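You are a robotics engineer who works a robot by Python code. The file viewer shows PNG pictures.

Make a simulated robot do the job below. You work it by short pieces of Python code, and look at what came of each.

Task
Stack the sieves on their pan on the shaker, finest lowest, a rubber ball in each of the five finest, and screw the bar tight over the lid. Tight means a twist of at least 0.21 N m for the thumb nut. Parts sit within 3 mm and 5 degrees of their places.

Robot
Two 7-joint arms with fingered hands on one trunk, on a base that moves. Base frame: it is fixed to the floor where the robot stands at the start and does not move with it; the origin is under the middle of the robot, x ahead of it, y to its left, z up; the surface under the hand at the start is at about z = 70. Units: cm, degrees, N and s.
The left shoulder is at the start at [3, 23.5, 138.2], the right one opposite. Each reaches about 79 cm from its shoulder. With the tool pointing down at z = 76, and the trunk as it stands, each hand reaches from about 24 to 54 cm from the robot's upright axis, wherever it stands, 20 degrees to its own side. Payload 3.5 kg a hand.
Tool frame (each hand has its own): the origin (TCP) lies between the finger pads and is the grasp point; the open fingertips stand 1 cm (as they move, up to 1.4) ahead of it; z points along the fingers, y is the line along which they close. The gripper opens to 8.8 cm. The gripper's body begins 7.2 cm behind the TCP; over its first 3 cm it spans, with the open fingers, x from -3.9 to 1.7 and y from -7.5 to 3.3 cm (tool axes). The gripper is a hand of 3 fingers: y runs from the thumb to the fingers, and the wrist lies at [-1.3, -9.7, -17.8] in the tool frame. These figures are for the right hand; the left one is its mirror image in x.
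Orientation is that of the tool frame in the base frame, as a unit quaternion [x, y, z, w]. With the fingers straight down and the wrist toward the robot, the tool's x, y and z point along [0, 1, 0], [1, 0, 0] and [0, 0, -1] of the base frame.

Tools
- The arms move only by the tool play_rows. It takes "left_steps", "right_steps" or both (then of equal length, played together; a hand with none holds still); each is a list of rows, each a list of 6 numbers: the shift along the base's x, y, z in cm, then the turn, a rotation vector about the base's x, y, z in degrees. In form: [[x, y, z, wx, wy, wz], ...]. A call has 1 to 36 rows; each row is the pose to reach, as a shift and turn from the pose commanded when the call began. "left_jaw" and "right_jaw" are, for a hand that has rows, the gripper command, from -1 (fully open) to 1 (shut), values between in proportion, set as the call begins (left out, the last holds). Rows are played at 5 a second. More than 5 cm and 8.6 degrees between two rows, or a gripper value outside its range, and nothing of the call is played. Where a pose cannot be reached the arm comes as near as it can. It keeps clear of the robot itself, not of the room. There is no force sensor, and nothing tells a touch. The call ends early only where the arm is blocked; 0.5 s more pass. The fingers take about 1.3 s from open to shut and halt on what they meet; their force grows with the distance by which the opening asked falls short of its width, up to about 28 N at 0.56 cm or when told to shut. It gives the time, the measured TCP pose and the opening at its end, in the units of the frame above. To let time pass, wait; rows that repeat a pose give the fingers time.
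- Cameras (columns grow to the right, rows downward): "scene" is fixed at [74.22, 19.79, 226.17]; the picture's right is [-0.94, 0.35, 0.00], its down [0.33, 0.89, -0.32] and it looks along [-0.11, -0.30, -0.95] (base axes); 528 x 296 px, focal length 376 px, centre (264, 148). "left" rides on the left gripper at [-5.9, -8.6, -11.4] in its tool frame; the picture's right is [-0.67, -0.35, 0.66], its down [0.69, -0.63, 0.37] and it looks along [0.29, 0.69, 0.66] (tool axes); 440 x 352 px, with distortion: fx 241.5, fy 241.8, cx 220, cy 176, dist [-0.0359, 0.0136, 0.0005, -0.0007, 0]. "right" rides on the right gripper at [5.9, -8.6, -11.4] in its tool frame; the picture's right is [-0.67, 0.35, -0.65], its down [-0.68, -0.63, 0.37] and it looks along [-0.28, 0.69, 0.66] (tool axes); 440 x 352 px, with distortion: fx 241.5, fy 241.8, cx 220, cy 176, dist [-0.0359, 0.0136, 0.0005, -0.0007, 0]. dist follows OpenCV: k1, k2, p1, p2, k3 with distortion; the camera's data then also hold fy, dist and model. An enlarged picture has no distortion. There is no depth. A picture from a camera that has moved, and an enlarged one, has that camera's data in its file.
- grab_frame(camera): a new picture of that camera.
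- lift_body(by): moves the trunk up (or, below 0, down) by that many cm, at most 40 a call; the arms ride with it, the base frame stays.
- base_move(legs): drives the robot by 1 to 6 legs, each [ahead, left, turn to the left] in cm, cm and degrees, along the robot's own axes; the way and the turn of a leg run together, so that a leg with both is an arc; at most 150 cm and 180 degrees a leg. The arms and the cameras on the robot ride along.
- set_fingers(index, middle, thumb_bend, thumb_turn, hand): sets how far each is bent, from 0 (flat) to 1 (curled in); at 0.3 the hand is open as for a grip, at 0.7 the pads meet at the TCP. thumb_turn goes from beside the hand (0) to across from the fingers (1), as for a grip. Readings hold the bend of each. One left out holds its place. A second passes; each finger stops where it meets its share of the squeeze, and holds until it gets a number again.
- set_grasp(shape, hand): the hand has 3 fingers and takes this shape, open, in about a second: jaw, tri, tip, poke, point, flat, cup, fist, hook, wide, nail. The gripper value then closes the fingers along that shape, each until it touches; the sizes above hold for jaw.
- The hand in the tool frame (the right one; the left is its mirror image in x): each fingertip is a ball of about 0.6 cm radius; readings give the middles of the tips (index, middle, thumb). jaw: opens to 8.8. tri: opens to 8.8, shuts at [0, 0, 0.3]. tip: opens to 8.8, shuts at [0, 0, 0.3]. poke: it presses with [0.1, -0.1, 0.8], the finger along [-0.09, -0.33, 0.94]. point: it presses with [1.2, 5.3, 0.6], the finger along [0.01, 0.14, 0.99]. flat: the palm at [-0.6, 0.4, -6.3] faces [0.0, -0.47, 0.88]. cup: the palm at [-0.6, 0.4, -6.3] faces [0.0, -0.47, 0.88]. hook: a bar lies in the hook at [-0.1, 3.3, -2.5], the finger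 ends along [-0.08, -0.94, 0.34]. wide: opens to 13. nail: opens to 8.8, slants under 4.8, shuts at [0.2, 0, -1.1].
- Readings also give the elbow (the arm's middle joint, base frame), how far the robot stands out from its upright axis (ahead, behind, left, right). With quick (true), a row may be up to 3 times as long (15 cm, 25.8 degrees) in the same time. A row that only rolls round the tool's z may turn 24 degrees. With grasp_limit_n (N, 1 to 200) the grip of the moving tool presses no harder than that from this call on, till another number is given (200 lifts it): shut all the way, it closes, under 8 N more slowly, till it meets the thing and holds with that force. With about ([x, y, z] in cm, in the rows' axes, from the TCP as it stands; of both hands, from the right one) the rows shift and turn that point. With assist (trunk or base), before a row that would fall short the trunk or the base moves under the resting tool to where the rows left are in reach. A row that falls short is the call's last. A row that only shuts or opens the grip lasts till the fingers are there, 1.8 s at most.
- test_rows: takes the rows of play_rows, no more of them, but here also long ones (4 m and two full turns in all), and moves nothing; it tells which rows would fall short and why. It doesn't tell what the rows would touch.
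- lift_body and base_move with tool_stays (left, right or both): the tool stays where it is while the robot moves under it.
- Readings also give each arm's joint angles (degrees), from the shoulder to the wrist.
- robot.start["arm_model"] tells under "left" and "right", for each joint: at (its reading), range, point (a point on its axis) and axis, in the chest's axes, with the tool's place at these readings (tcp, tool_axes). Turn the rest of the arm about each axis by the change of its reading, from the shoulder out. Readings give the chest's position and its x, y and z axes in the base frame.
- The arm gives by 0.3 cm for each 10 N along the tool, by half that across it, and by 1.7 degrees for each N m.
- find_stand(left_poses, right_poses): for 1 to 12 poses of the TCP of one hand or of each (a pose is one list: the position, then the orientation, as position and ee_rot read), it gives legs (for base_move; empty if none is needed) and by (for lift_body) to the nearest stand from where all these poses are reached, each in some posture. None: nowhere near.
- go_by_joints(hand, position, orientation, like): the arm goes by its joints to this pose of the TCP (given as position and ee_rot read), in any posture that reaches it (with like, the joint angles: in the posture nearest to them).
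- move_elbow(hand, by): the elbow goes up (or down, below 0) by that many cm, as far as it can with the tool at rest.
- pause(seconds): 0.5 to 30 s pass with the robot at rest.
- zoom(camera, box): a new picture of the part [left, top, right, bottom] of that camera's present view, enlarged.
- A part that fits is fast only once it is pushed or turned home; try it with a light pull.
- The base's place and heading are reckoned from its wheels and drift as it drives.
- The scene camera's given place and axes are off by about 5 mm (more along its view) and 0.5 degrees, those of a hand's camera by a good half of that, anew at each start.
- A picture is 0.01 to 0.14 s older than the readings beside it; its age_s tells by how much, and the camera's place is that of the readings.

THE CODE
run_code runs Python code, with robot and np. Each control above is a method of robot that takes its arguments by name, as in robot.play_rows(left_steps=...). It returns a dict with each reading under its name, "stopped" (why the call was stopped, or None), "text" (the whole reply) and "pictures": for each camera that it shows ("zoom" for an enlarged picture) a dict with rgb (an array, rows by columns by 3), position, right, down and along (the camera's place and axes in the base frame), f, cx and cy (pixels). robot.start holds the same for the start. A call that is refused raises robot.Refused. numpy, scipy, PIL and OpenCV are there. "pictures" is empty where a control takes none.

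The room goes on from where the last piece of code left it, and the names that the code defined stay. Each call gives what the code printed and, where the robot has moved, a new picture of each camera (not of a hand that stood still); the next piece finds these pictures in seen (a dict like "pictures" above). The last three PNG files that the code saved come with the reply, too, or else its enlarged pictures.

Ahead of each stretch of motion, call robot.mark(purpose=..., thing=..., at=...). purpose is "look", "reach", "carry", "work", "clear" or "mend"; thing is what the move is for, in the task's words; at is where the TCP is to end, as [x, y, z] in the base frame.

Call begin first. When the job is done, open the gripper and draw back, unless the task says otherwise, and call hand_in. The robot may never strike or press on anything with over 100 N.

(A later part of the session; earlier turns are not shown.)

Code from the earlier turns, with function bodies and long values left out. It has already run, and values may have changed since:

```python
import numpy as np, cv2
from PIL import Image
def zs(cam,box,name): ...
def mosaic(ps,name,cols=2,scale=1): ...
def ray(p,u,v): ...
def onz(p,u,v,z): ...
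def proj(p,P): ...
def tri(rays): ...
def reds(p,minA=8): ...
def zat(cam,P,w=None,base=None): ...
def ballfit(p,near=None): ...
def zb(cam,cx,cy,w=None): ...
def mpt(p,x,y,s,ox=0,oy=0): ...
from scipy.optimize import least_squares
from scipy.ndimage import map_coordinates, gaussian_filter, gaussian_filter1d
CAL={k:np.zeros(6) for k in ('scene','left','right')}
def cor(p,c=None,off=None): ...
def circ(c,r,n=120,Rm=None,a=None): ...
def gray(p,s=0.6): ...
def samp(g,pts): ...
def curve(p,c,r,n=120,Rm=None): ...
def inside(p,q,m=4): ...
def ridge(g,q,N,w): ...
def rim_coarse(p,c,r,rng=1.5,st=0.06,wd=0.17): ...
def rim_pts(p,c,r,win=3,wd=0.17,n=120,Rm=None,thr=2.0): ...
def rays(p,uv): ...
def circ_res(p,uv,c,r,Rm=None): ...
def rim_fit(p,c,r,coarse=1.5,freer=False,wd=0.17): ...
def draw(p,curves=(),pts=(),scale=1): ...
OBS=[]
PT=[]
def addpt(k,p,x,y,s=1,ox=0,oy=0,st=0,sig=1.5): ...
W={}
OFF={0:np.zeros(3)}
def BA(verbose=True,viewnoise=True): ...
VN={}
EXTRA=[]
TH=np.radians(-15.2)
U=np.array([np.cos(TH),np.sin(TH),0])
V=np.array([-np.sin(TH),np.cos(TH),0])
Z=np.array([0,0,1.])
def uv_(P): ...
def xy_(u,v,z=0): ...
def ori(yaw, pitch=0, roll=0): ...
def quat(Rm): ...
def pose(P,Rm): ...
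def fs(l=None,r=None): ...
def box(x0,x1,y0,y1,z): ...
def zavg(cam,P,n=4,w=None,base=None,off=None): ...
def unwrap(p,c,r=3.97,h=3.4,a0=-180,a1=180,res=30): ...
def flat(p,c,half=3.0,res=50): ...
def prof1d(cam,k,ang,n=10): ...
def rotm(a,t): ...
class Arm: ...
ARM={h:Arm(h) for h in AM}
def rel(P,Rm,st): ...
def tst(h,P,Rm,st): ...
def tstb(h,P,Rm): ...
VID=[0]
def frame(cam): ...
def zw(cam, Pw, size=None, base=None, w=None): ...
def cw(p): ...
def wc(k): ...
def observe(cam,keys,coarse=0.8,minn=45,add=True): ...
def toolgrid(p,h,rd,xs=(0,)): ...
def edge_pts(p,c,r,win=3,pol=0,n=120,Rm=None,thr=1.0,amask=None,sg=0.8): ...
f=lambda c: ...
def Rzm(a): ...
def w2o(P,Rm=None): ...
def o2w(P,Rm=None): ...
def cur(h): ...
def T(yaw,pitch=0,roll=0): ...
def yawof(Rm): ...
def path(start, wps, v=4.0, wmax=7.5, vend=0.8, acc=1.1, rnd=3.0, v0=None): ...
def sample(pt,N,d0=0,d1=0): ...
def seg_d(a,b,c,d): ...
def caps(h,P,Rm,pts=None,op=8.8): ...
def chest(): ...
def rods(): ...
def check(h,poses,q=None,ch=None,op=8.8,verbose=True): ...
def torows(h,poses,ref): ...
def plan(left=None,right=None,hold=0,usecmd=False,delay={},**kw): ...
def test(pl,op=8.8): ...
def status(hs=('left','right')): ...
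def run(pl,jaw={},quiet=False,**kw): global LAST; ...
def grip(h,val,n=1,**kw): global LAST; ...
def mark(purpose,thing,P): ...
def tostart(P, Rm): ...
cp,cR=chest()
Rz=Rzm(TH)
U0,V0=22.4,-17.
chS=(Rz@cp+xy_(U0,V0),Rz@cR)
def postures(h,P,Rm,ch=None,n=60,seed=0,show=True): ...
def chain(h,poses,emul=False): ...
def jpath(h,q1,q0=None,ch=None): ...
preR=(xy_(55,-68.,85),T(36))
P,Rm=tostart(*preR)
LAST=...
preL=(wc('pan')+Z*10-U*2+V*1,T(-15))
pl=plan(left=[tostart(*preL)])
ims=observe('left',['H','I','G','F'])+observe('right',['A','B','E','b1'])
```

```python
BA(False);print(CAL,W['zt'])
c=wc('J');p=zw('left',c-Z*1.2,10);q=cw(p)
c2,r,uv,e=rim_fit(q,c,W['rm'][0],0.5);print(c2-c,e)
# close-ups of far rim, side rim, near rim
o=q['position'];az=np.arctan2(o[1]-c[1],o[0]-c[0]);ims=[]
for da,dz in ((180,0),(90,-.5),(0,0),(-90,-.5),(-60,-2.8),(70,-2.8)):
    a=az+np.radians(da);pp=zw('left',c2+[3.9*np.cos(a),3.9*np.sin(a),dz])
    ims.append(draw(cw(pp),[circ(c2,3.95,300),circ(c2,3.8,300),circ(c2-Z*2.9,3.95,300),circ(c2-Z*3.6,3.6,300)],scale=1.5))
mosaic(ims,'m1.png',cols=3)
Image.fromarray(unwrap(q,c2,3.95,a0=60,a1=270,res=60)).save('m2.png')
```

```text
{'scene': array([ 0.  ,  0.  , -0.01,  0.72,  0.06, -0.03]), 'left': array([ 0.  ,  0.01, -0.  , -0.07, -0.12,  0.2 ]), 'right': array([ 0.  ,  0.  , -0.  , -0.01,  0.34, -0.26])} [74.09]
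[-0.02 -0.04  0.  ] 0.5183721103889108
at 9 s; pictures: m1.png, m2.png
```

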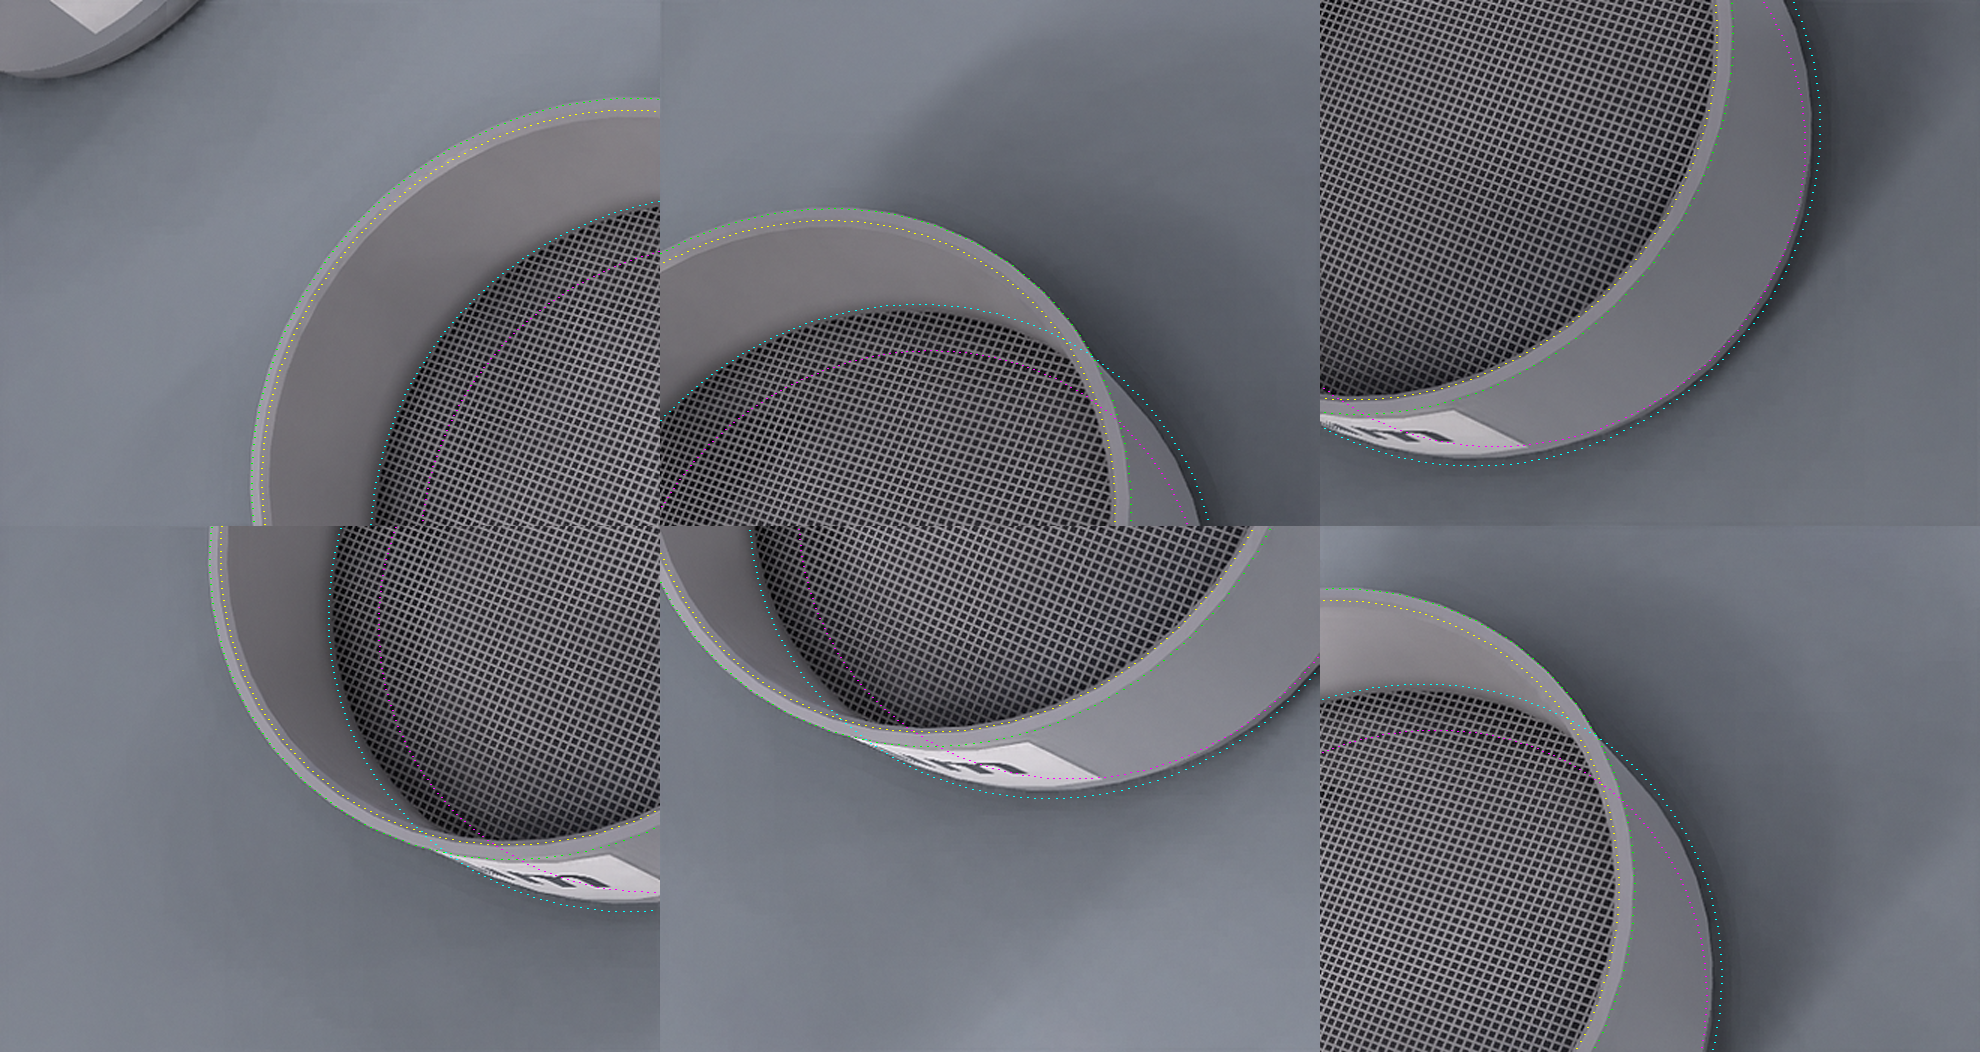

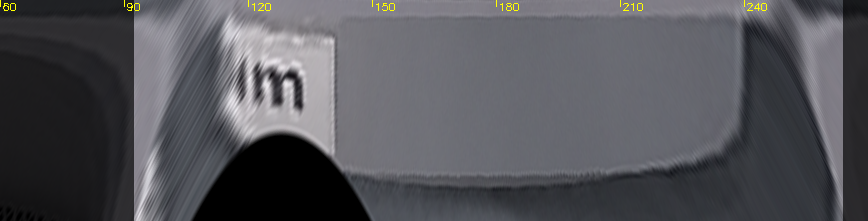

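```python
observe('left',['J'],0.3)
def arc(d,th):
    if abs(th)<1e-6: return d
    M=np.array([[np.sin(th),-(1-np.cos(th))],[1-np.cos(th),np.sin(th)]])/th
    return np.linalg.solve(M,d)
d=xy_(U0,V0)[:2]-np.array(LAST['robot x, y, heading'][:2]);a=arc(d,TH);print(d,a)
mark('reach','pan',preL[0])
LAST=robot.base_move(legs=[[float(a[0]),float(a[1]),float(np.degrees(TH))]])
print(LAST['text']);CMD={}
ST=1;OFF[1]=np.zeros(3);status()
```

```text
left J [-0.02 -0.03] 104 0.53
[ 17.09 -22.17] [ 19.93 -19.77]
clock: 11.3
left_position: [73.33, -22.32, 84.12]
left_ee_rot: [0.868, 0.497, -0.002, 0.004]
left_width: 8.77
left_shape: jaw
left_bend: [0.3, 0.3, 0.3, 0.97]
left_fingertips: [[-0.52, 4.88, 0.11], [0.9, 4.97, 0.23], [0.01, -5.03, 0.02]]
left_joint angles: [78.4, 58.4, -84.7, 106.1, 59.9, -60.1, 85.4]
left_elbow: [58.55, 9.9, 112.04]
right_position: [34.86, -79.68, 85.28]
right_ee_rot: [0.568, 0.823, 0.001, 0.0]
right_width: 8.78
right_shape: jaw
right_bend: [0.3, 0.3, 0.3, 0.97]
right_fingertips: [[0.57, 4.95, 0.17], [-0.91, 5.07, 0.32], [0.02, -5.05, 0.12]]
right_joint angles: [-20.2, 58.7, 32.6, 103.7, 116.9, -84.6, -23.8]
right_elbow: [1.3, -69.96, 100.82]
trunk travel left (down, up): [-21.7, 23.8]
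robot x, y, heading: [17.11, -21.97, -15.5]
stands out: [60.9, 25.8, 49.0, 62.8]
chest position: [18.57, -22.48, 113.99]
chest axes: [[0.9532, -0.2627, -0.1497], [0.2656, 0.9641, -0.0012], [0.1446, -0.0386, 0.9887]]
left uvz [76.62 -2.31 84.12] yaw -15.2 w 8.77 err  rot err  elbow [ 54.  25. 112.] q [ 78.  58. -85. 106.  60. -60.  85.]
right uvz [ 54.53 -67.75  85.28] yaw 36.0 w 8.78 err  rot err  elbow [ 20. -67. 101.] q [-20.  59.  33. 104. 117. -85. -24.]
at 11 s; pictures: scene, right, left, 539_zoom.png
```

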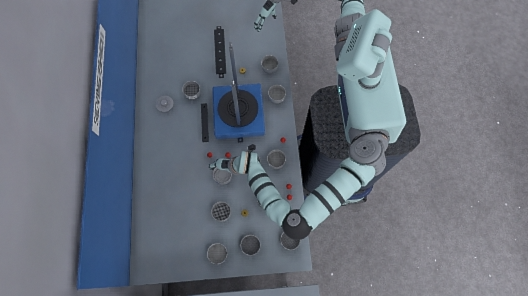

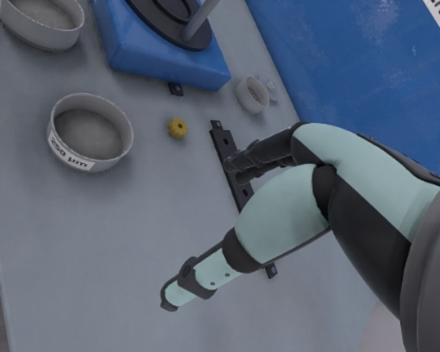

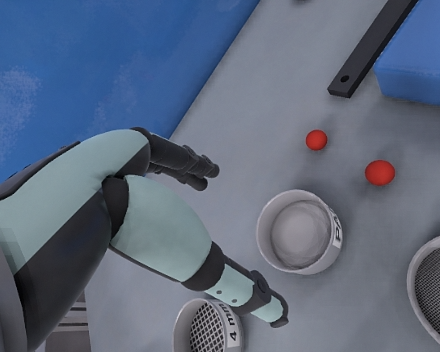

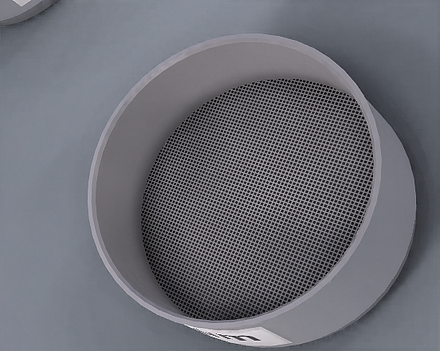

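```python
W['ro']=np.array([3.96])
def rim2(q,c,coarse=0.8,Rm=None,free='xy'):
    c=np.array(c,float)
    if coarse: c,_=rim_coarse(q,c,3.86,coarse,wd=0.2)
    s_=np.median(curve(q,c,3.96)[2])
    for win in (max(2.5,s_*.1),max(1.6,s_*.05)):
        uv=edge_pts(q,c,W['ro'][0],win,-1,thr=2.0,Rm=Rm)
        if len(uv)<12: return c,uv,9
        n=2 if free=='xy' else 3
        s=least_squares(lambda x:circ_res(q,uv,np.r_[x,c[n:]],W['ro'][0],Rm),c[:n],loss='cauchy',f_scale=.4);c=np.r_[s.x,c[n:]]
    k=np.abs(s.fun)<1.0
    return c,uv[k],float(np.sqrt((s.fun[k]**2).mean()))
_obs_old=observe
def observe(cam,keys,coarse=0.8,minn=35,add=True):
    ims=_obs_old(cam,[k for k in keys if k[0]=='b' and len(k)==2],coarse,minn,add)
    base=frame(cam)
    for k in keys:
        if k[0]=='b' and len(k)==2: continue
        c=wc(k);p=zw(cam,c,9.5,base)
        if p is None: continue
        q=cw(p)
        if inside(q,proj(q,circ(c,3.9))).mean()<0.35: continue
        c2,uv,e=rim2(q,c,coarse)
        print(cam,k,(c2-c)[:2],len(uv),round(e,2));ims.append(draw(p,[],uv))
        if add and len(uv)>=minn:
            if cam!='scene': p['vid']=VID[0]
            OBS.append(dict(p=p,k=k,uv=uv,st=ST if cam!='scene' else 0,rk='ro'))
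    return ims
ims=observe('left',['pan','G','D','b2','b3'],1.2)+observe('right',['A','B','C'],1.2)
mosaic(ims,'m1.png',cols=3)
BA()
```

```text
left b2 [-0.2   0.22] dia 2.39
left b3 [-0.17  0.22] dia 2.39
left pan [-0.12  0.16] 102 0.28
left G [-0.09  0.15] 67 0.31
right A [-0.07  0.14] 118 0.27
right B [-0.03  0.12] 58 0.15
right C [-0.02  0.02] 86 0.43
W A [ 37.9  -67.45] +- [0.07 0.07]
W B [ 40.21 -51.74] +- [0.06 0.07]
W C [ 76.15 -66.82] +- [0.07 0.06]
W pan [ 75.19 -24.01] +- [0.07 0.06]
W D [ 61.95 -24.72] +- [0.06 0.06]
W E [ 51.41 -22.66] +- [0.07 0.06]
W F [61.26 -8.1 ] +- [0.08 0.06]
W G [80.4  -9.34] +- [0.08 0.06]
W H [86.91  5.84] +- [0.1  0.07]
W I [73.58  7.22] +- [0.1  0.06]
W J [58.05 10.67] +- [0.11 0.06]
W zt [74.09] +- [0.21]
W rm [3.87] +- [0.]
W b1 [ 45.36 -30.33  71.65] +- [0.06 0.07 0.21]
W b2 [ 77.65 -34.65  71.65] +- [0.06 0.06 0.21]
W b3 [ 70.31 -31.98  71.65] +- [0.06 0.06 0.21]
W b4 [ 50.53 -10.06  71.65] +- [0.08 0.07 0.21]
W b5 [51.96 -5.7  71.65] +- [0.09 0.07 0.21]
W shL [ 61.43 -42.36 110.62] +- [0.11 0.09 0.23]
W knob [ 89.66 -65.09  72.99] +- [0.14 0.13 0.28]
W hR [ 73.3  -57.45  71.58] +- [0.12 0.11 0.27]
W hL [ 77.18 -42.99  71.58] +- [0.12 0.13 0.27]
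W n2 [71.62 -5.82 72.18] +- [0.11 0.08 0.25]
W seat [ 59.45 -49.63  76.92] +- [0.06 0.05 0.21]
W sri [3.88] +- [0.01]
W sro [4.4] +- [0.01]
W ro [3.96] +- [0.]
C scene [ 0.12  0.13 -0.58  0.75  0.05 -0.07] +- [0.05 0.07 0.09 0.21 0.17 0.21]
C left [ 0.22  0.31 -0.16 -0.09 -0.1   0.2 ] +- [0.06 0.05 0.07 0.16 0.1  0.16]
C right [ 0.1   0.12 -0.03 -0.01  0.33 -0.25] +- [0.07 0.04 0.06 0.14 0.11 0.14]
O 1 [ 0.12 -0.15  0.08] +- [0.06 0.04 0.04]
res [('l0H', 0.7), ('l0I', 0.7), ('l1b2', 0.7)]
at 11 s; pictures: m1.png
```

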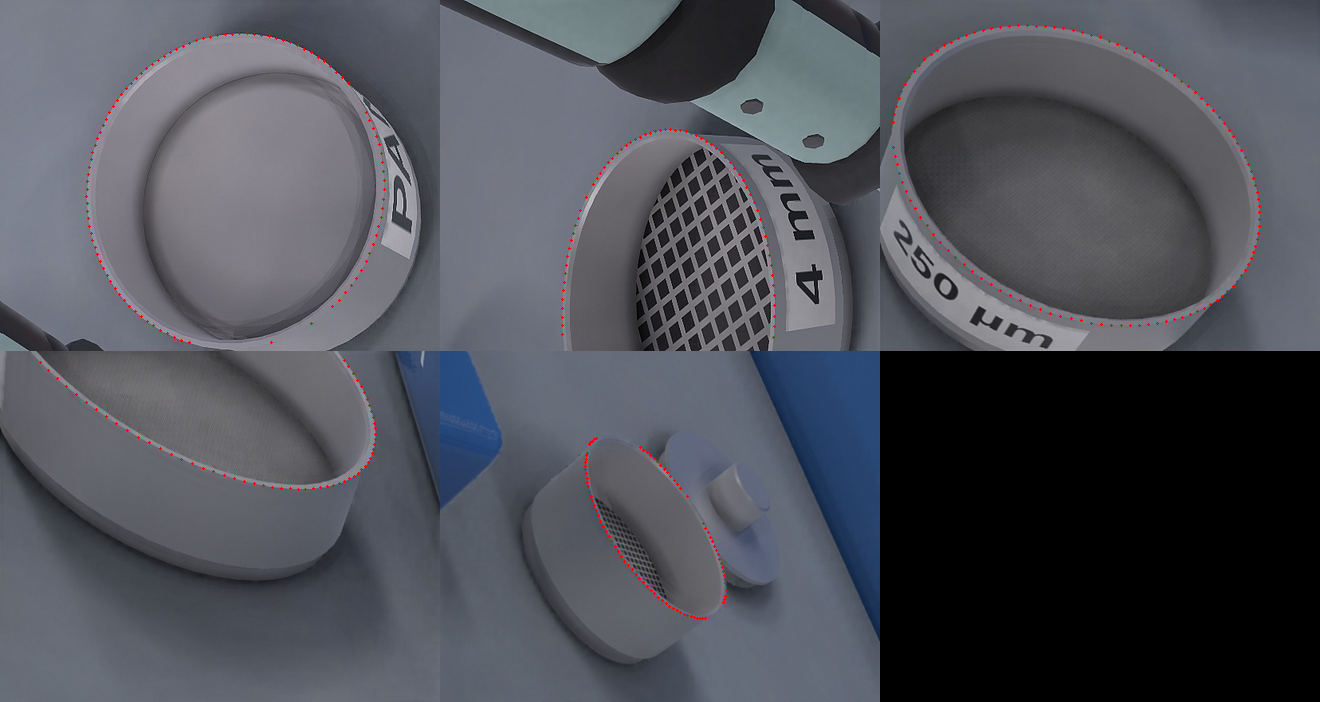

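```python
def sph(q,c,r,n=60):
    d=c-q['position'];d/=np.linalg.norm(d);a=np.cross(d,Z);a/=np.linalg.norm(a)
    return circ(c,r,n,np.stack([a,np.cross(d,a),d],1))
ims=[]
for h in ('left','right'):
    P,Rm=cur(h);tips=[P+Rm@t for t in LAST[h+'_fingertips']]
    for c in (tips[2],(tips[0]+tips[1])/2):
        p=zw(h,c,w=80);q=cw(p);ims.append(draw(q,[sph(q,t,.6) for t in tips],scale=1.5))
mosaic(ims,'m1.png')
```

```text
at 11 s; pictures: m1.png
```

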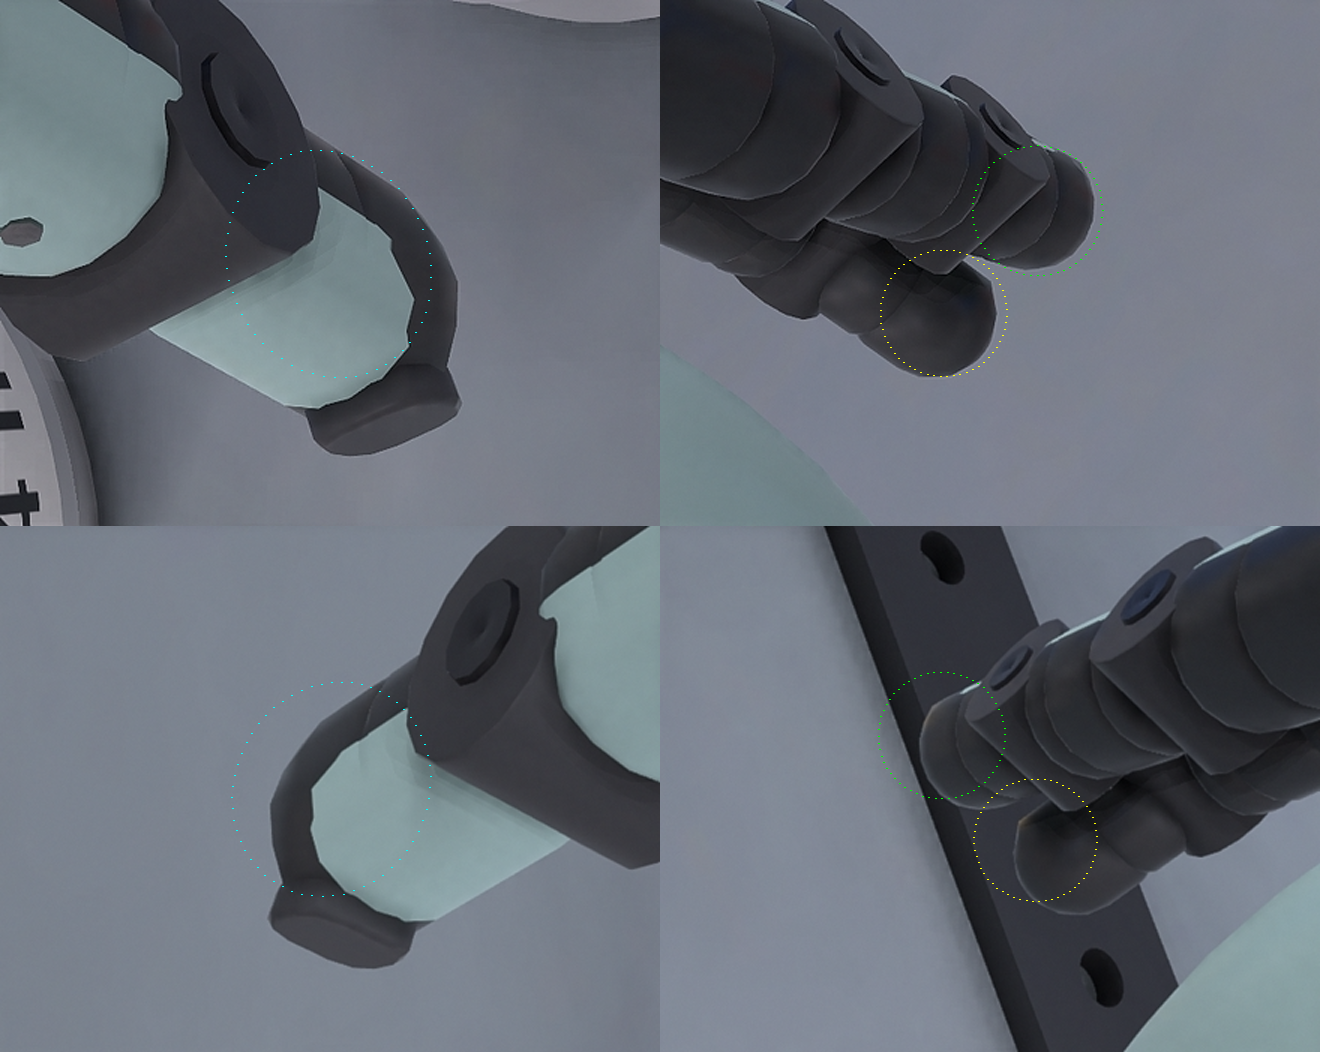

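```python
TIPOBS=[]
for h,cs_ in (('left',[(1035-660,209),(937-660,318)]),('right',[(980-660,750-528),(1074-660,855-528)])):
    P,Rm=cur(h);tips=[P+Rm@t for t in LAST[h+'_fingertips']]
    p=zw(h,(tips[0]+tips[1])/2,w=80)
    for t,c in zip(tips,cs_): TIPOBS.append((h,p,w2o(t),np.array(c)/1.5))
import inspect
def BA(verbose=True,its=6):
    names=[('W',k) for k in W]+[('C',k) for k in CAL]+[('O',k) for k in OFF if k!=0]
    views=sorted({o['p']['vid'] for o in OBS+PT if 'vid' in o['p']})
    for v in views: VN.setdefault(v,np.zeros(6))
    names+=[('V',v) for v in views]
    D={'W':W,'C':CAL,'O':OFF,'V':VN}
    x0=np.concatenate([D[a][k] for a,k in names]);sl={};i=0
    for a,k in names: n=len(D[a][k]);sl[(a,k)]=slice(i,i+n);i+=n
    def cam(x,o):
        c=x[sl[('C',o['p']['cam'])]].copy()
        if 'vid' in o['p']: c=c+x[sl[('V',o['p']['vid'])]]
        return cor(o['p'],c,None if o['st']==0 else x[sl[('O',o['st'])]])
    blocks=[]
    def deps(o): return [('C',o['p']['cam'])]+([('V',o['p']['vid'])] if 'vid' in o['p'] else [])+([('O',o['st'])] if o['st']!=0 else [])
    for o in OBS:
        rk=o.get('rk','rm')
        def f(x,o=o,rk=rk):
            w=x[sl[('W',o['k'])]]
            c=np.array([w[0],w[1],w[2] if len(w)==3 else x[sl[('W','zt')]][0]])
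            return circ_res(cam(x,o),o['uv'][::3],c,x[sl[('W',rk)]][0])/o.get('s',1.0)
        blocks.append((f,deps(o)+[('W',o['k']),('W','zt'),('W',rk)],o))
    for o in PT:
        blocks.append((lambda x,o=o:(proj(cam(x,o),x[sl[('W',o['k'])]])[0]-o['uv'])/o['s'],deps(o)+[('W',o['k'])],o))
    for h,p,t,uv in TIPOBS:
        blocks.append((lambda x,h=h,p=p,t=t,uv=uv:(proj(cor(p,x[sl[('C',h)]]),t)[0]-uv)/5.,[('C',h)],dict(p=p,st='',k='tip')))
    for k in CAL:
        sg=np.array([.0087]*3+[.5,.5,1.0]) if k=='scene' else np.array([.005]*3+[.3]*3)
        blocks.append((lambda x,k=k,sg=sg:x[sl[('C',k)]]/sg,[('C',k)],None))
    for v in views: blocks.append((lambda x,v=v:x[sl[('V',v)]]/np.array([.0015]*3+[.04]*3),[('V',v)],None))
    for k in OFF:
        if k!=0: blocks.append((lambda x,k=k:x[sl[('O',k)]]/np.array([3,3,.05]),[('O',k)],None))
    for f,d in EXTRA: blocks.append((lambda x,f=f,d=d:np.atleast_1d(f(*[x[sl[('W',k)]] for k in d])),[('W',k) for k in d],None))
    x=x0.copy()
    for it in range(its):
        H=np.eye(len(x))*1e-4;g=np.zeros(len(x))
        for f,d,o in blocks:
            r=f(x);idx=sorted({j for k in d for j in range(sl[k].start,sl[k].stop)})
            J=np.zeros((len(r),len(idx)))
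            for m,j in enumerate(idx):
                y=x.copy();y[j]+=1e-5;J[:,m]=(f(y)-r)/1e-5
            w=1/np.sqrt(1+r**2/2) if o is not None else np.ones(len(r))
            H[np.ix_(idx,idx)]+=J.T@(J*w[:,None]);g[idx]+=J.T@(r*w)
        dx=-np.linalg.solve(H,g);x+=dx
        if np.abs(dx).max()<3e-3: break
    sd=np.sqrt(np.diag(np.linalg.inv(H)))
    for a,k in names: D[a][k]=x[sl[(a,k)]].copy()
    if verbose:
        for a,k in names:
            if a=='V' or (a=='W' and verbose is not True and k not in verbose): continue
            v=D[a][k].copy();s=sd[sl[(a,k)]].copy()
            if a=='C': v[:3]*=57.3;s[:3]*=57.3
            if a=='O': v[2]*=57.3;s[2]*=57.3
            print(a,k,v,'+-',s)
        print('res',[(o['p']['cam'][0]+str(o['st'])+o['k'],round(float(np.sqrt((f(x)**2).mean())),1)) for f,d,o in blocks if o is not None and np.sqrt((f(x)**2).mean())>0.8])
BA(['zt','pan','seat','A','H','b1'])
for v in VN: print(v,VN[v][:3]*57.3,VN[v][3:])
```

```text
W A [ 37.89 -67.26] +- [0.07 0.05]
W pan [ 75.32 -23.97] +- [0.06 0.04]
W H [87.13  5.83] +- [0.08 0.06]
W zt [73.83] +- [0.07]
W b1 [ 45.48 -30.18  71.39] +- [0.06 0.04 0.07]
W seat [ 59.5  -49.53  76.67] +- [0.06 0.04 0.07]
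C scene [ 0.12  0.19 -0.4   0.51  0.25  0.19] +- [0.05 0.07 0.08 0.2  0.15 0.1 ]
C left [ 0.34  0.39 -0.03 -0.09 -0.01  0.56] +- [0.05 0.04 0.06 0.05 0.04 0.09]
C right [-0.03  0.19  0.09 -0.28  0.21 -0.04] +- [0.06 0.04 0.05 0.06 0.05 0.08]
O 1 [ 0.03 -0.12  0.12] +- [0.06 0.05 0.05]
res [('rtip', 1.3), ('rtip', 1.2)]
1 [ 0.07 -0.13  0.  ] [-0.02 -0.1   0.11]
2 [-0.05 -0.02 -0.03] [ 0.04  0.   -0.06]
3 [-0.02 -0.07 -0.11] [-0.03  0.04  0.02]
4 [ 0.01  0.02 -0.1 ] [ 0.05 -0.02  0.03]
5 [-0.03 -0.06  0.  ] [-0.03  0.02  0.01]
6 [ 0.06 -0.06 -0.04] [-0.01 -0.01 -0.  ]
7 [ 0.05 -0.04 -0.  ] [-0.01 -0.   -0.  ]
at 11 s; pictures: 562_zoom.png, 564_zoom.png
```

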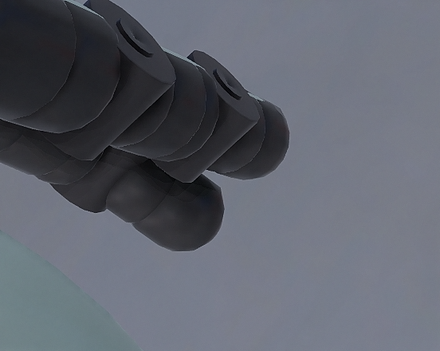

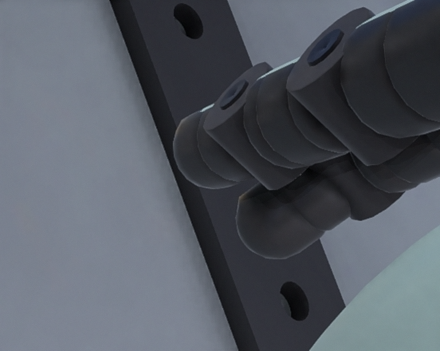

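```python
GZ=1.3
def pick_path(k,Rm,via=(),up=6.0):
    g=wc(k)-Z*GZ
    return list(via)+[(g+Z*up,Rm),(g,Rm)]
w=pick_path('pan',T(-15));mark('reach','pan',w[-1][0])
pl=plan(left=w,rnd=2,v=3);assert test(pl);run(pl)
ims=observe('left',['pan'],0.4,add=False);mosaic(ims,'m1.png',scale=2)
```

```text
left ik err 0.02 {'rod': (14.7, 'cam', 'L'), 'low': (4.1, 'palm'), 'stack': (20.2, 'cam')} q [ 69.  44. -87.  84.  47. -48.  82.] elbow [ 55.  20. 104.]
rows 6 arms apart 54.6 ('cam', 'fing')
['every row is in reach']
left uvz [79.1  -3.59 72.51] yaw -15.2 w 8.8 err [ 0.07 -0.24 -0.02] rot err [ 0.57 -0.07 -0.19] elbow [ 55.  20. 104.] q [ 69.  45. -87.  85.  47. -49.  82.]
left pan [-0.24  0.07] 31 0.39
at 13 s; pictures: scene, left, m1.png
```

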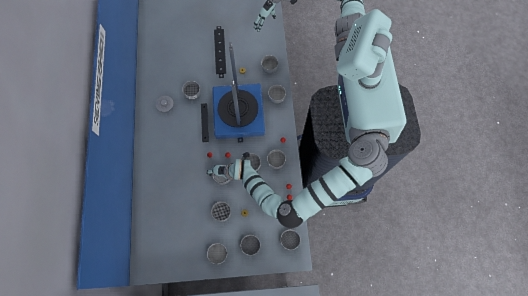

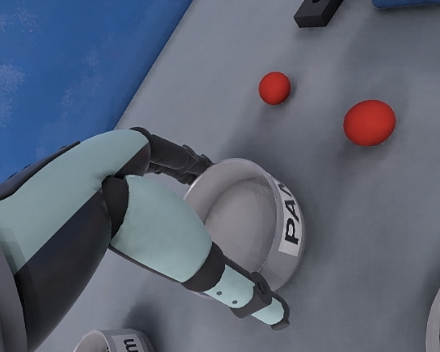

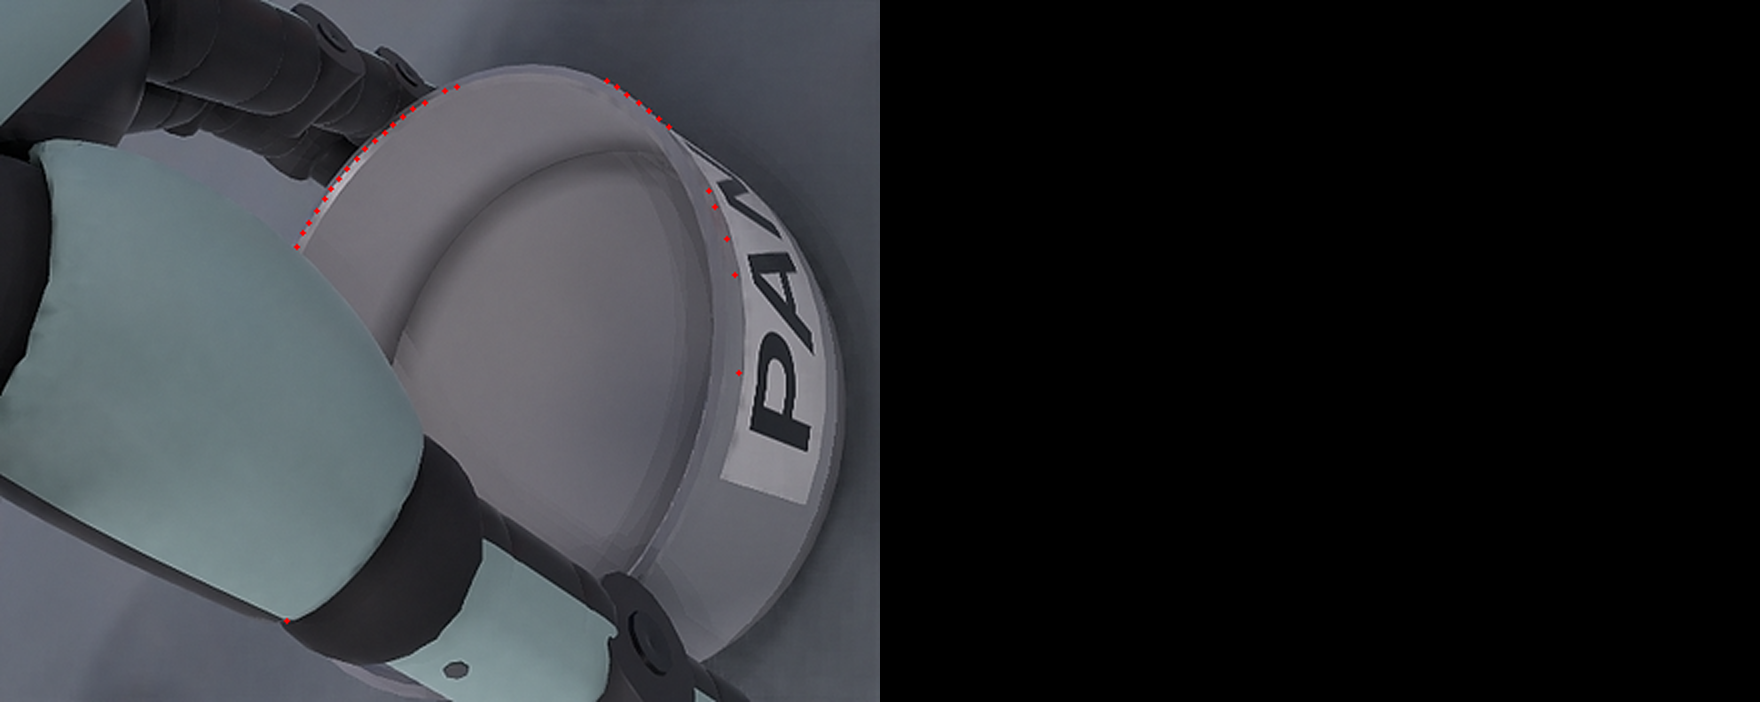

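```python
r=robot.grab_frame(camera='left');print(r['text'],r.keys())
c=wc('pan');p=zw('left',c-Z*1,9);q=cw(p)
def model(c,Rm=None):
    a=Z if Rm is None else Rm[:,2]
    return [circ(c,3.96,240,Rm),circ(c,3.79,240,Rm),circ(c-a*2.9,3.85,240,Rm),circ(c-a*3.6,3.6,240,Rm)]
Image.fromarray(draw(q,model(c),scale=3)).save('m1.png')
P,Rm=cur('left');print((c-P)@Rm, (q['position']-P)@Rm)
```

```text
taken dict_keys(['stopped', 'text', 'taken', 'pictures'])
[ 0.18 -0.19 -1.32] [ -5.53  -8.13 -11.17]
at 13 s; pictures: m1.png
```

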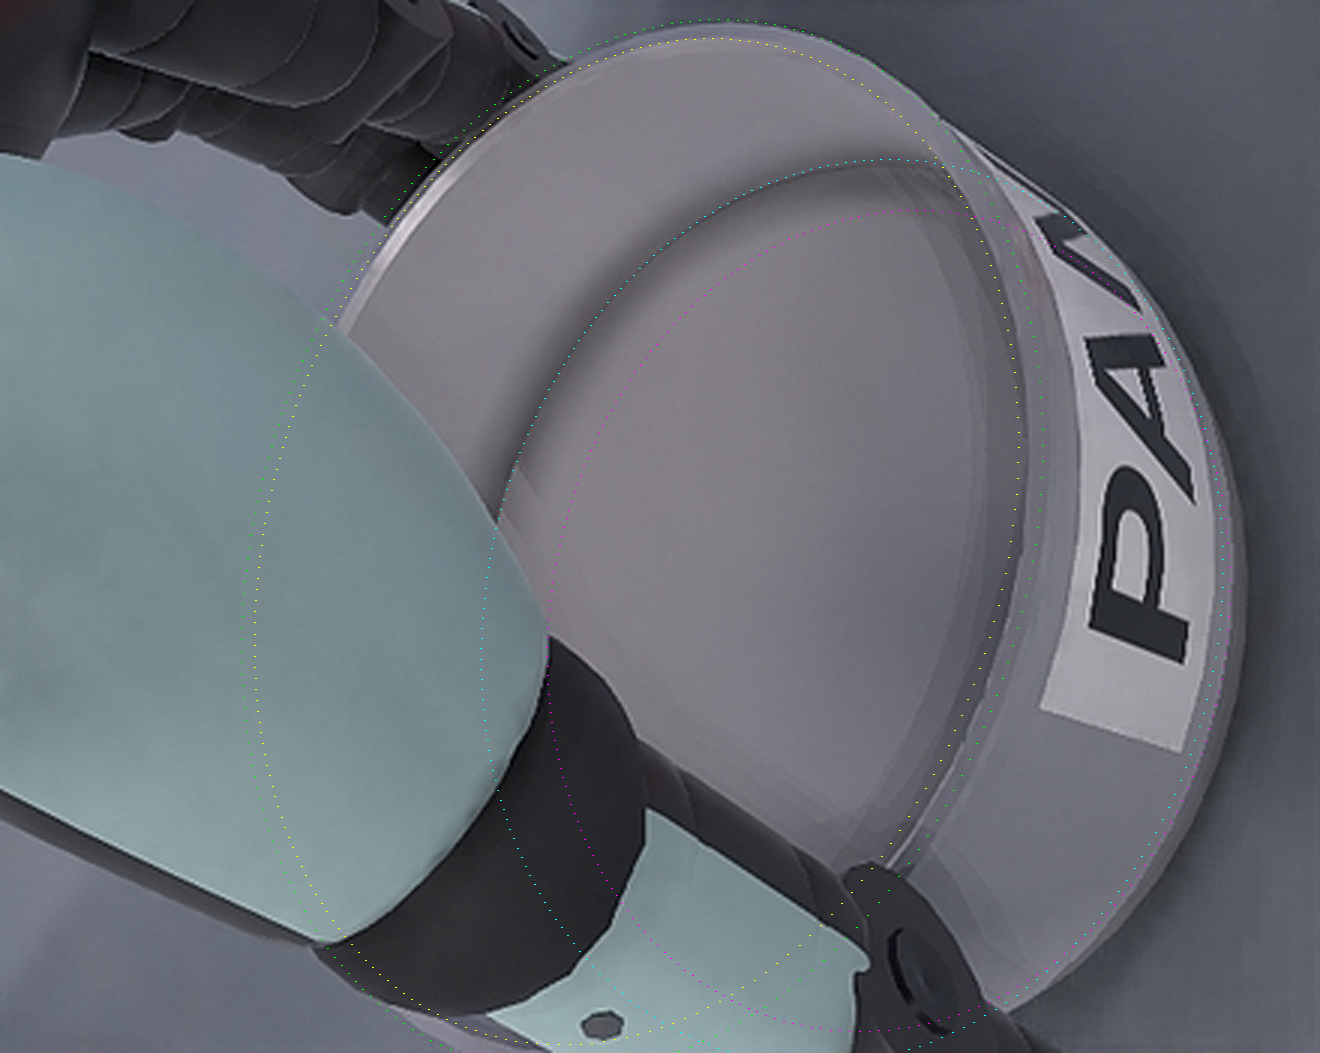

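```python
mark('reach','pan',CMD['left'][0])
grip('left',1,grasp_limit_n=18);status(['left'])
def ocam(o):
    c=CAL[o['p']['cam']]+(VN[o['p']['vid']] if 'vid' in o['p'] else 0)
    return cor(o['p'],c,OFF[o['st']] if o['st'] else None)
sel=[o for o in OBS if o['p']['cam']!='scene' and o['k'] not in('seat',) and np.linalg.norm(o['p']['position']-wc(o['k']))<45]
ims=[]
for o in sel[:12]:
    q=ocam(o);c=wc(o['k']);d=q['position']-c;az=np.arctan2(d[1],d[0]);el=np.degrees(np.arctan2(d[2],np.hypot(d[0],d[1])))
    # side silhouettes, resampled in the plane across the line of sight
    out=[]
    for sgn in (1,-1):
        a=az+sgn*np.arccos(3.9/np.hypot(d[0],d[1]))*0.72
        rr,zz=np.meshgrid(np.linspace(3.2,4.3,88),np.linspace(0.3,-4.1,352))
        Pq=np.stack([c[0]+rr*np.cos(a),c[1]+rr*np.sin(a),c[2]+zz],-1)
    zz=np.linspace(0.3,-4.2,360);a=az+np.radians(np.linspace(-12,12,9));A_,Z_=np.meshgrid(a,zz)
    Pq=np.stack([c[0]+3.8*np.cos(A_),c[1]+3.8*np.sin(A_),c[2]+Z_],-1);uv=proj(q,Pq.reshape(-1,3)).reshape(*A_.shape,2)
    if not inside(q,uv).all(): continue
    pr=samp(gray(q,.6),uv).mean(1);gr=np.abs(np.gradient(gaussian_filter1d(pr,1.5)))
    from scipy.signal import find_peaks
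    i,_=find_peaks(gr*(zz<-2.3),height=.3,distance=6)
    e2=np.degrees(np.arctan2(d[2]+3,np.hypot(d[0],d[1])-3.8))
    print(o['k'],o['p']['cam'],'tan',round(np.tan(np.radians(e2)),2),[(round(float(zz[j]),2),round(float(gr[j]),1)) for j in i])
```

```text
left width 8.4 [[-0.54, 4.99, 0.13], [0.95, 4.26, 0.3], [-0.06, -5.1, 0.07]] None
left uvz [79.12 -3.59 72.51] yaw -15.1 w 8.4 err [ 0.09 -0.24 -0.02] rot err [ 0.57 -0.07 -0.09] elbow [ 55.  20. 104.] q [ 69.  45. -87.  85.  47. -49.  82.]
B right tan 2.15 [(-2.45, 0.3), (-2.72, 4.5), (-3.03, 2.3), (-3.3, 1.3), (-3.84, 0.4), (-3.95, 0.4)]
I left tan 0.97 [(-2.56, 7.4), (-2.93, 3.2), (-3.22, 1.2), (-3.42, 5.9), (-3.56, 4.0), (-4.1, 0.4)]
F left tan 1.14 [(-2.95, 3.9), (-3.06, 0.6), (-3.4, 4.2), (-3.51, 1.9), (-3.59, 1.9), (-3.87, 0.5), (-4.1, 0.4)]
B right tan 1.78 [(-2.65, 2.6), (-3.0, 2.8), (-3.32, 2.5), (-3.6, 1.4)]
J left tan 2.63 [(-3.06, 3.6), (-3.23, 3.8), (-3.55, 1.1)]
pan left tan 3.06 [(-2.83, 1.2), (-3.16, 3.7), (-3.67, 0.7)]
G left tan 1.36 [(-2.65, 4.6), (-3.01, 3.6), (-3.25, 0.9), (-3.42, 2.7), (-3.65, 1.0), (-3.82, 0.8), (-4.05, 0.7)]
B right tan 0.97 [(-2.98, 2.9), (-3.47, 3.5), (-3.67, 1.4), (-3.99, 0.5), (-4.1, 0.4)]
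at 14 s; pictures: scene, left
```

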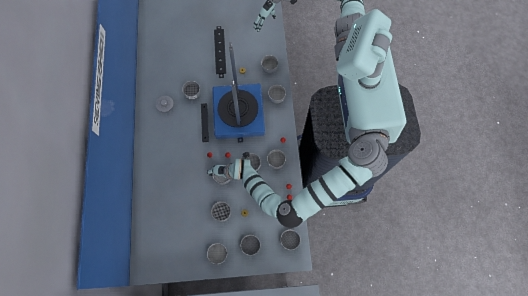

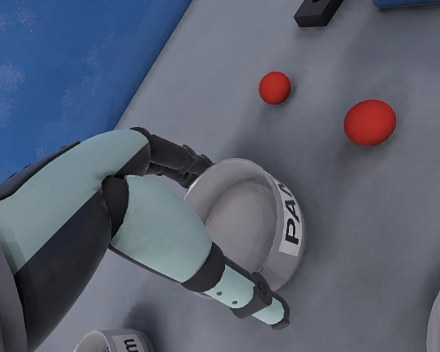

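```python
print(LAST['text'])
P,Rm=cur('left');tips=[P+Rm@t for t in LAST['left_fingertips']]
ims=[]
for c in (tips[2]+Z*1,(tips[0]+tips[1])/2+Z*1.5):
    p=zw('left',c,w=110);q=cw(p);ims.append(draw(q,[sph(q,t,.6) for t in tips],scale=2))
p=zw('scene',P);ims.append(draw(cw(p),[sph(cw(p),t,.6) for t in tips],scale=3)[100:800,350:1230])
mosaic(ims,'m1.png')
```

```text
clock: 13.7
left_position: [75.44, -24.12, 72.51]
left_ee_rot: [0.868, 0.497, 0.003, -0.004]
left_width: 8.4
left_shape: jaw
left_bend: [0.3, 0.37, 0.29, 0.97]
left_fingertips: [[-0.54, 4.99, 0.13], [0.95, 4.26, 0.3], [-0.06, -5.1, 0.07]]
left_joint angles: [68.9, 44.6, -87.0, 85.1, 46.9, -48.7, 81.9]
left_elbow: [58.18, 5.26, 104.42]
right_position: [35.03, -80.06, 85.05]
right_ee_rot: [0.569, 0.822, 0.002, -0.002]
right_width: 8.78
right_shape: jaw
right_bend: [0.3, 0.3, 0.3, 0.97]
right_fingertips: [[0.57, 4.95, 0.17], [-0.91, 5.07, 0.32], [0.02, -5.05, 0.12]]
right_joint angles: [-20.0, 58.8, 32.4, 103.4, 116.8, -84.6, -23.9]
right_elbow: [1.31, -69.99, 100.62]
left joints allow a turn about the tool's z of: [20.0, -110.0]
trunk travel left (down, up): [-21.7, 23.8]
robot x, y, heading: [17.1, -21.95, -15.5]
stands out: [63.3, 25.8, 44.6, 63.1]
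chest position: [18.73, -22.78, 113.9]
chest axes: [[0.9531, -0.262, -0.1515], [0.2653, 0.9642, 0.0013], [0.1457, -0.0414, 0.9885]]
at 14 s; pictures: m1.png
```

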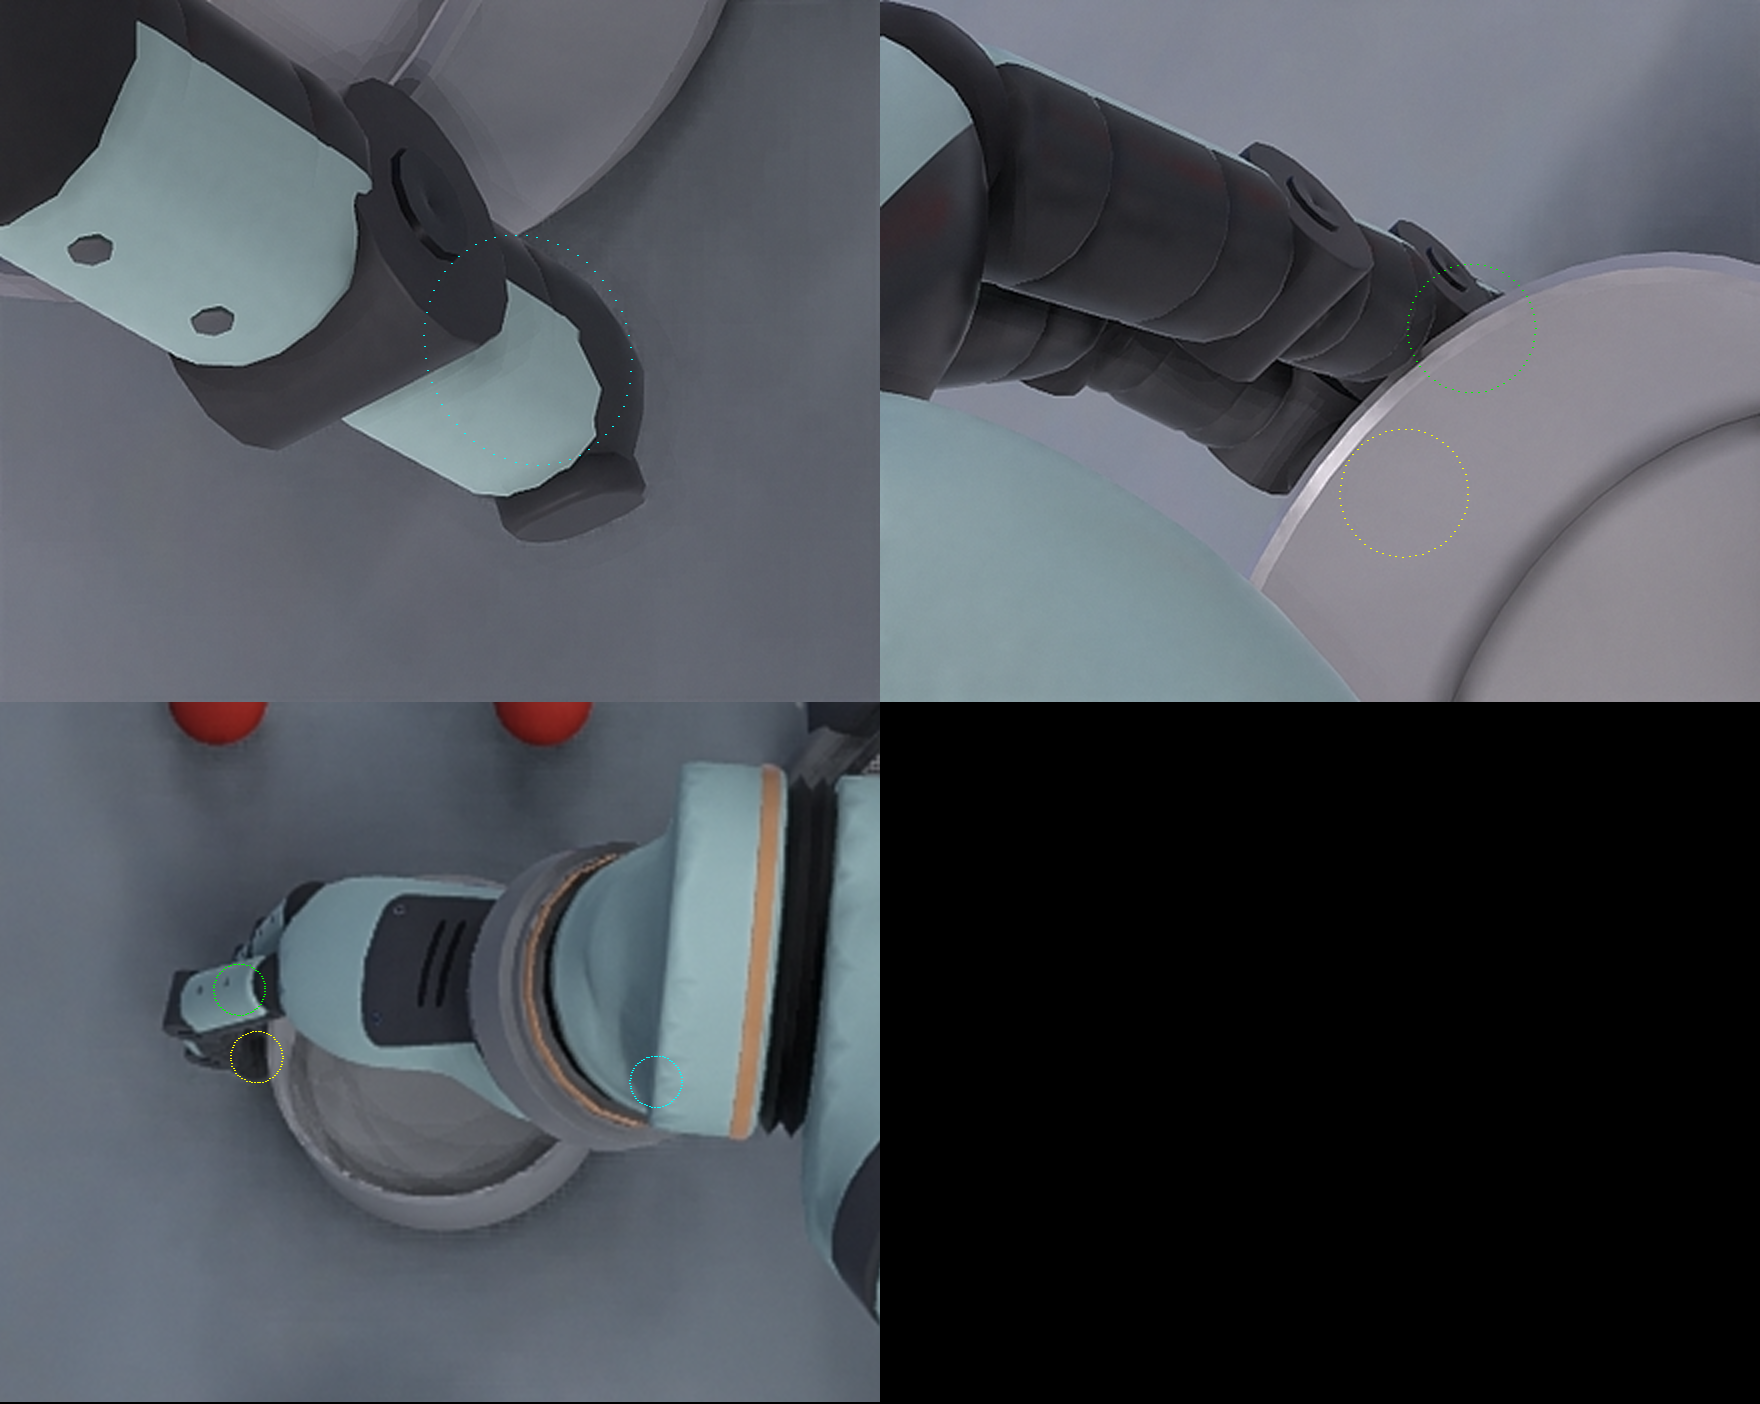

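```python
su,sv=uv_(W['seat']);print(su,sv,W['seat'])
Rm=T(-12);P0_=cur('left')[0]
w=[(P0_+Z*6,T(-15)),(xy_(61,-15,81),T(-14)),(xy_(59,sv+3,81),Rm),(xy_(62,sv+1.5,81),Rm)]
mark('carry','pan',np.r_[W['seat'][:2],78.4])
pl=plan(left=w,rnd=4,v=3.5);assert test(pl)
def heldclear(pl,h,r=4.0):
    print('held to rods',min(np.linalg.norm((P-c)[:2])-r-.75 for P,_ in pl[0][h] for c,d,_2 in rods()).round(1))
heldclear(pl,'left');run(pl);print(LAST['left_fingertips'])
P,Rm=cur('left');c=P+Rm@[0.15,-0.3,-1.32]
p=zw('left',c-Z*1,9);q=cw(p)
p2=zw('left',W['seat'],11);q2=cw(p2)
mosaic([draw(q,model(c),scale=2),draw(q2,[circ(W['seat'],3.88,200),circ(W['seat'],4.4,200)],scale=2)],'m1.png')
```

```text
70.39939379780618 -32.19421684021918 [ 59.5  -49.53  76.67]
left ik err 0.02 {'rod': (3.0, 'fing', 'L'), 'low': (5.6, 'palm'), 'stack': (10.2, 'palm')} q [  77.    8.  -83.   95.   62. -106.  128.] elbow [ 57.   1. 102.]
rows 16 arms apart 28.1 ('cam', 'fing')
['every row is in reach']
held to rods 5.6
left uvz [ 61.97 -30.75  80.98] yaw -12.3 w 7.54 err [-0.05 -0.05 -0.02] rot err [-0.02  0.26 -0.26] elbow [ 57.   1. 102.] q [  76.    8.  -82.   96.   62. -106.  127.]
[[-0.5, 4.33, 0.5], [0.86, 4.18, 0.31], [0.04, -4.5, 0.32]]
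at 17 s; pictures: scene, left, m1.png
```

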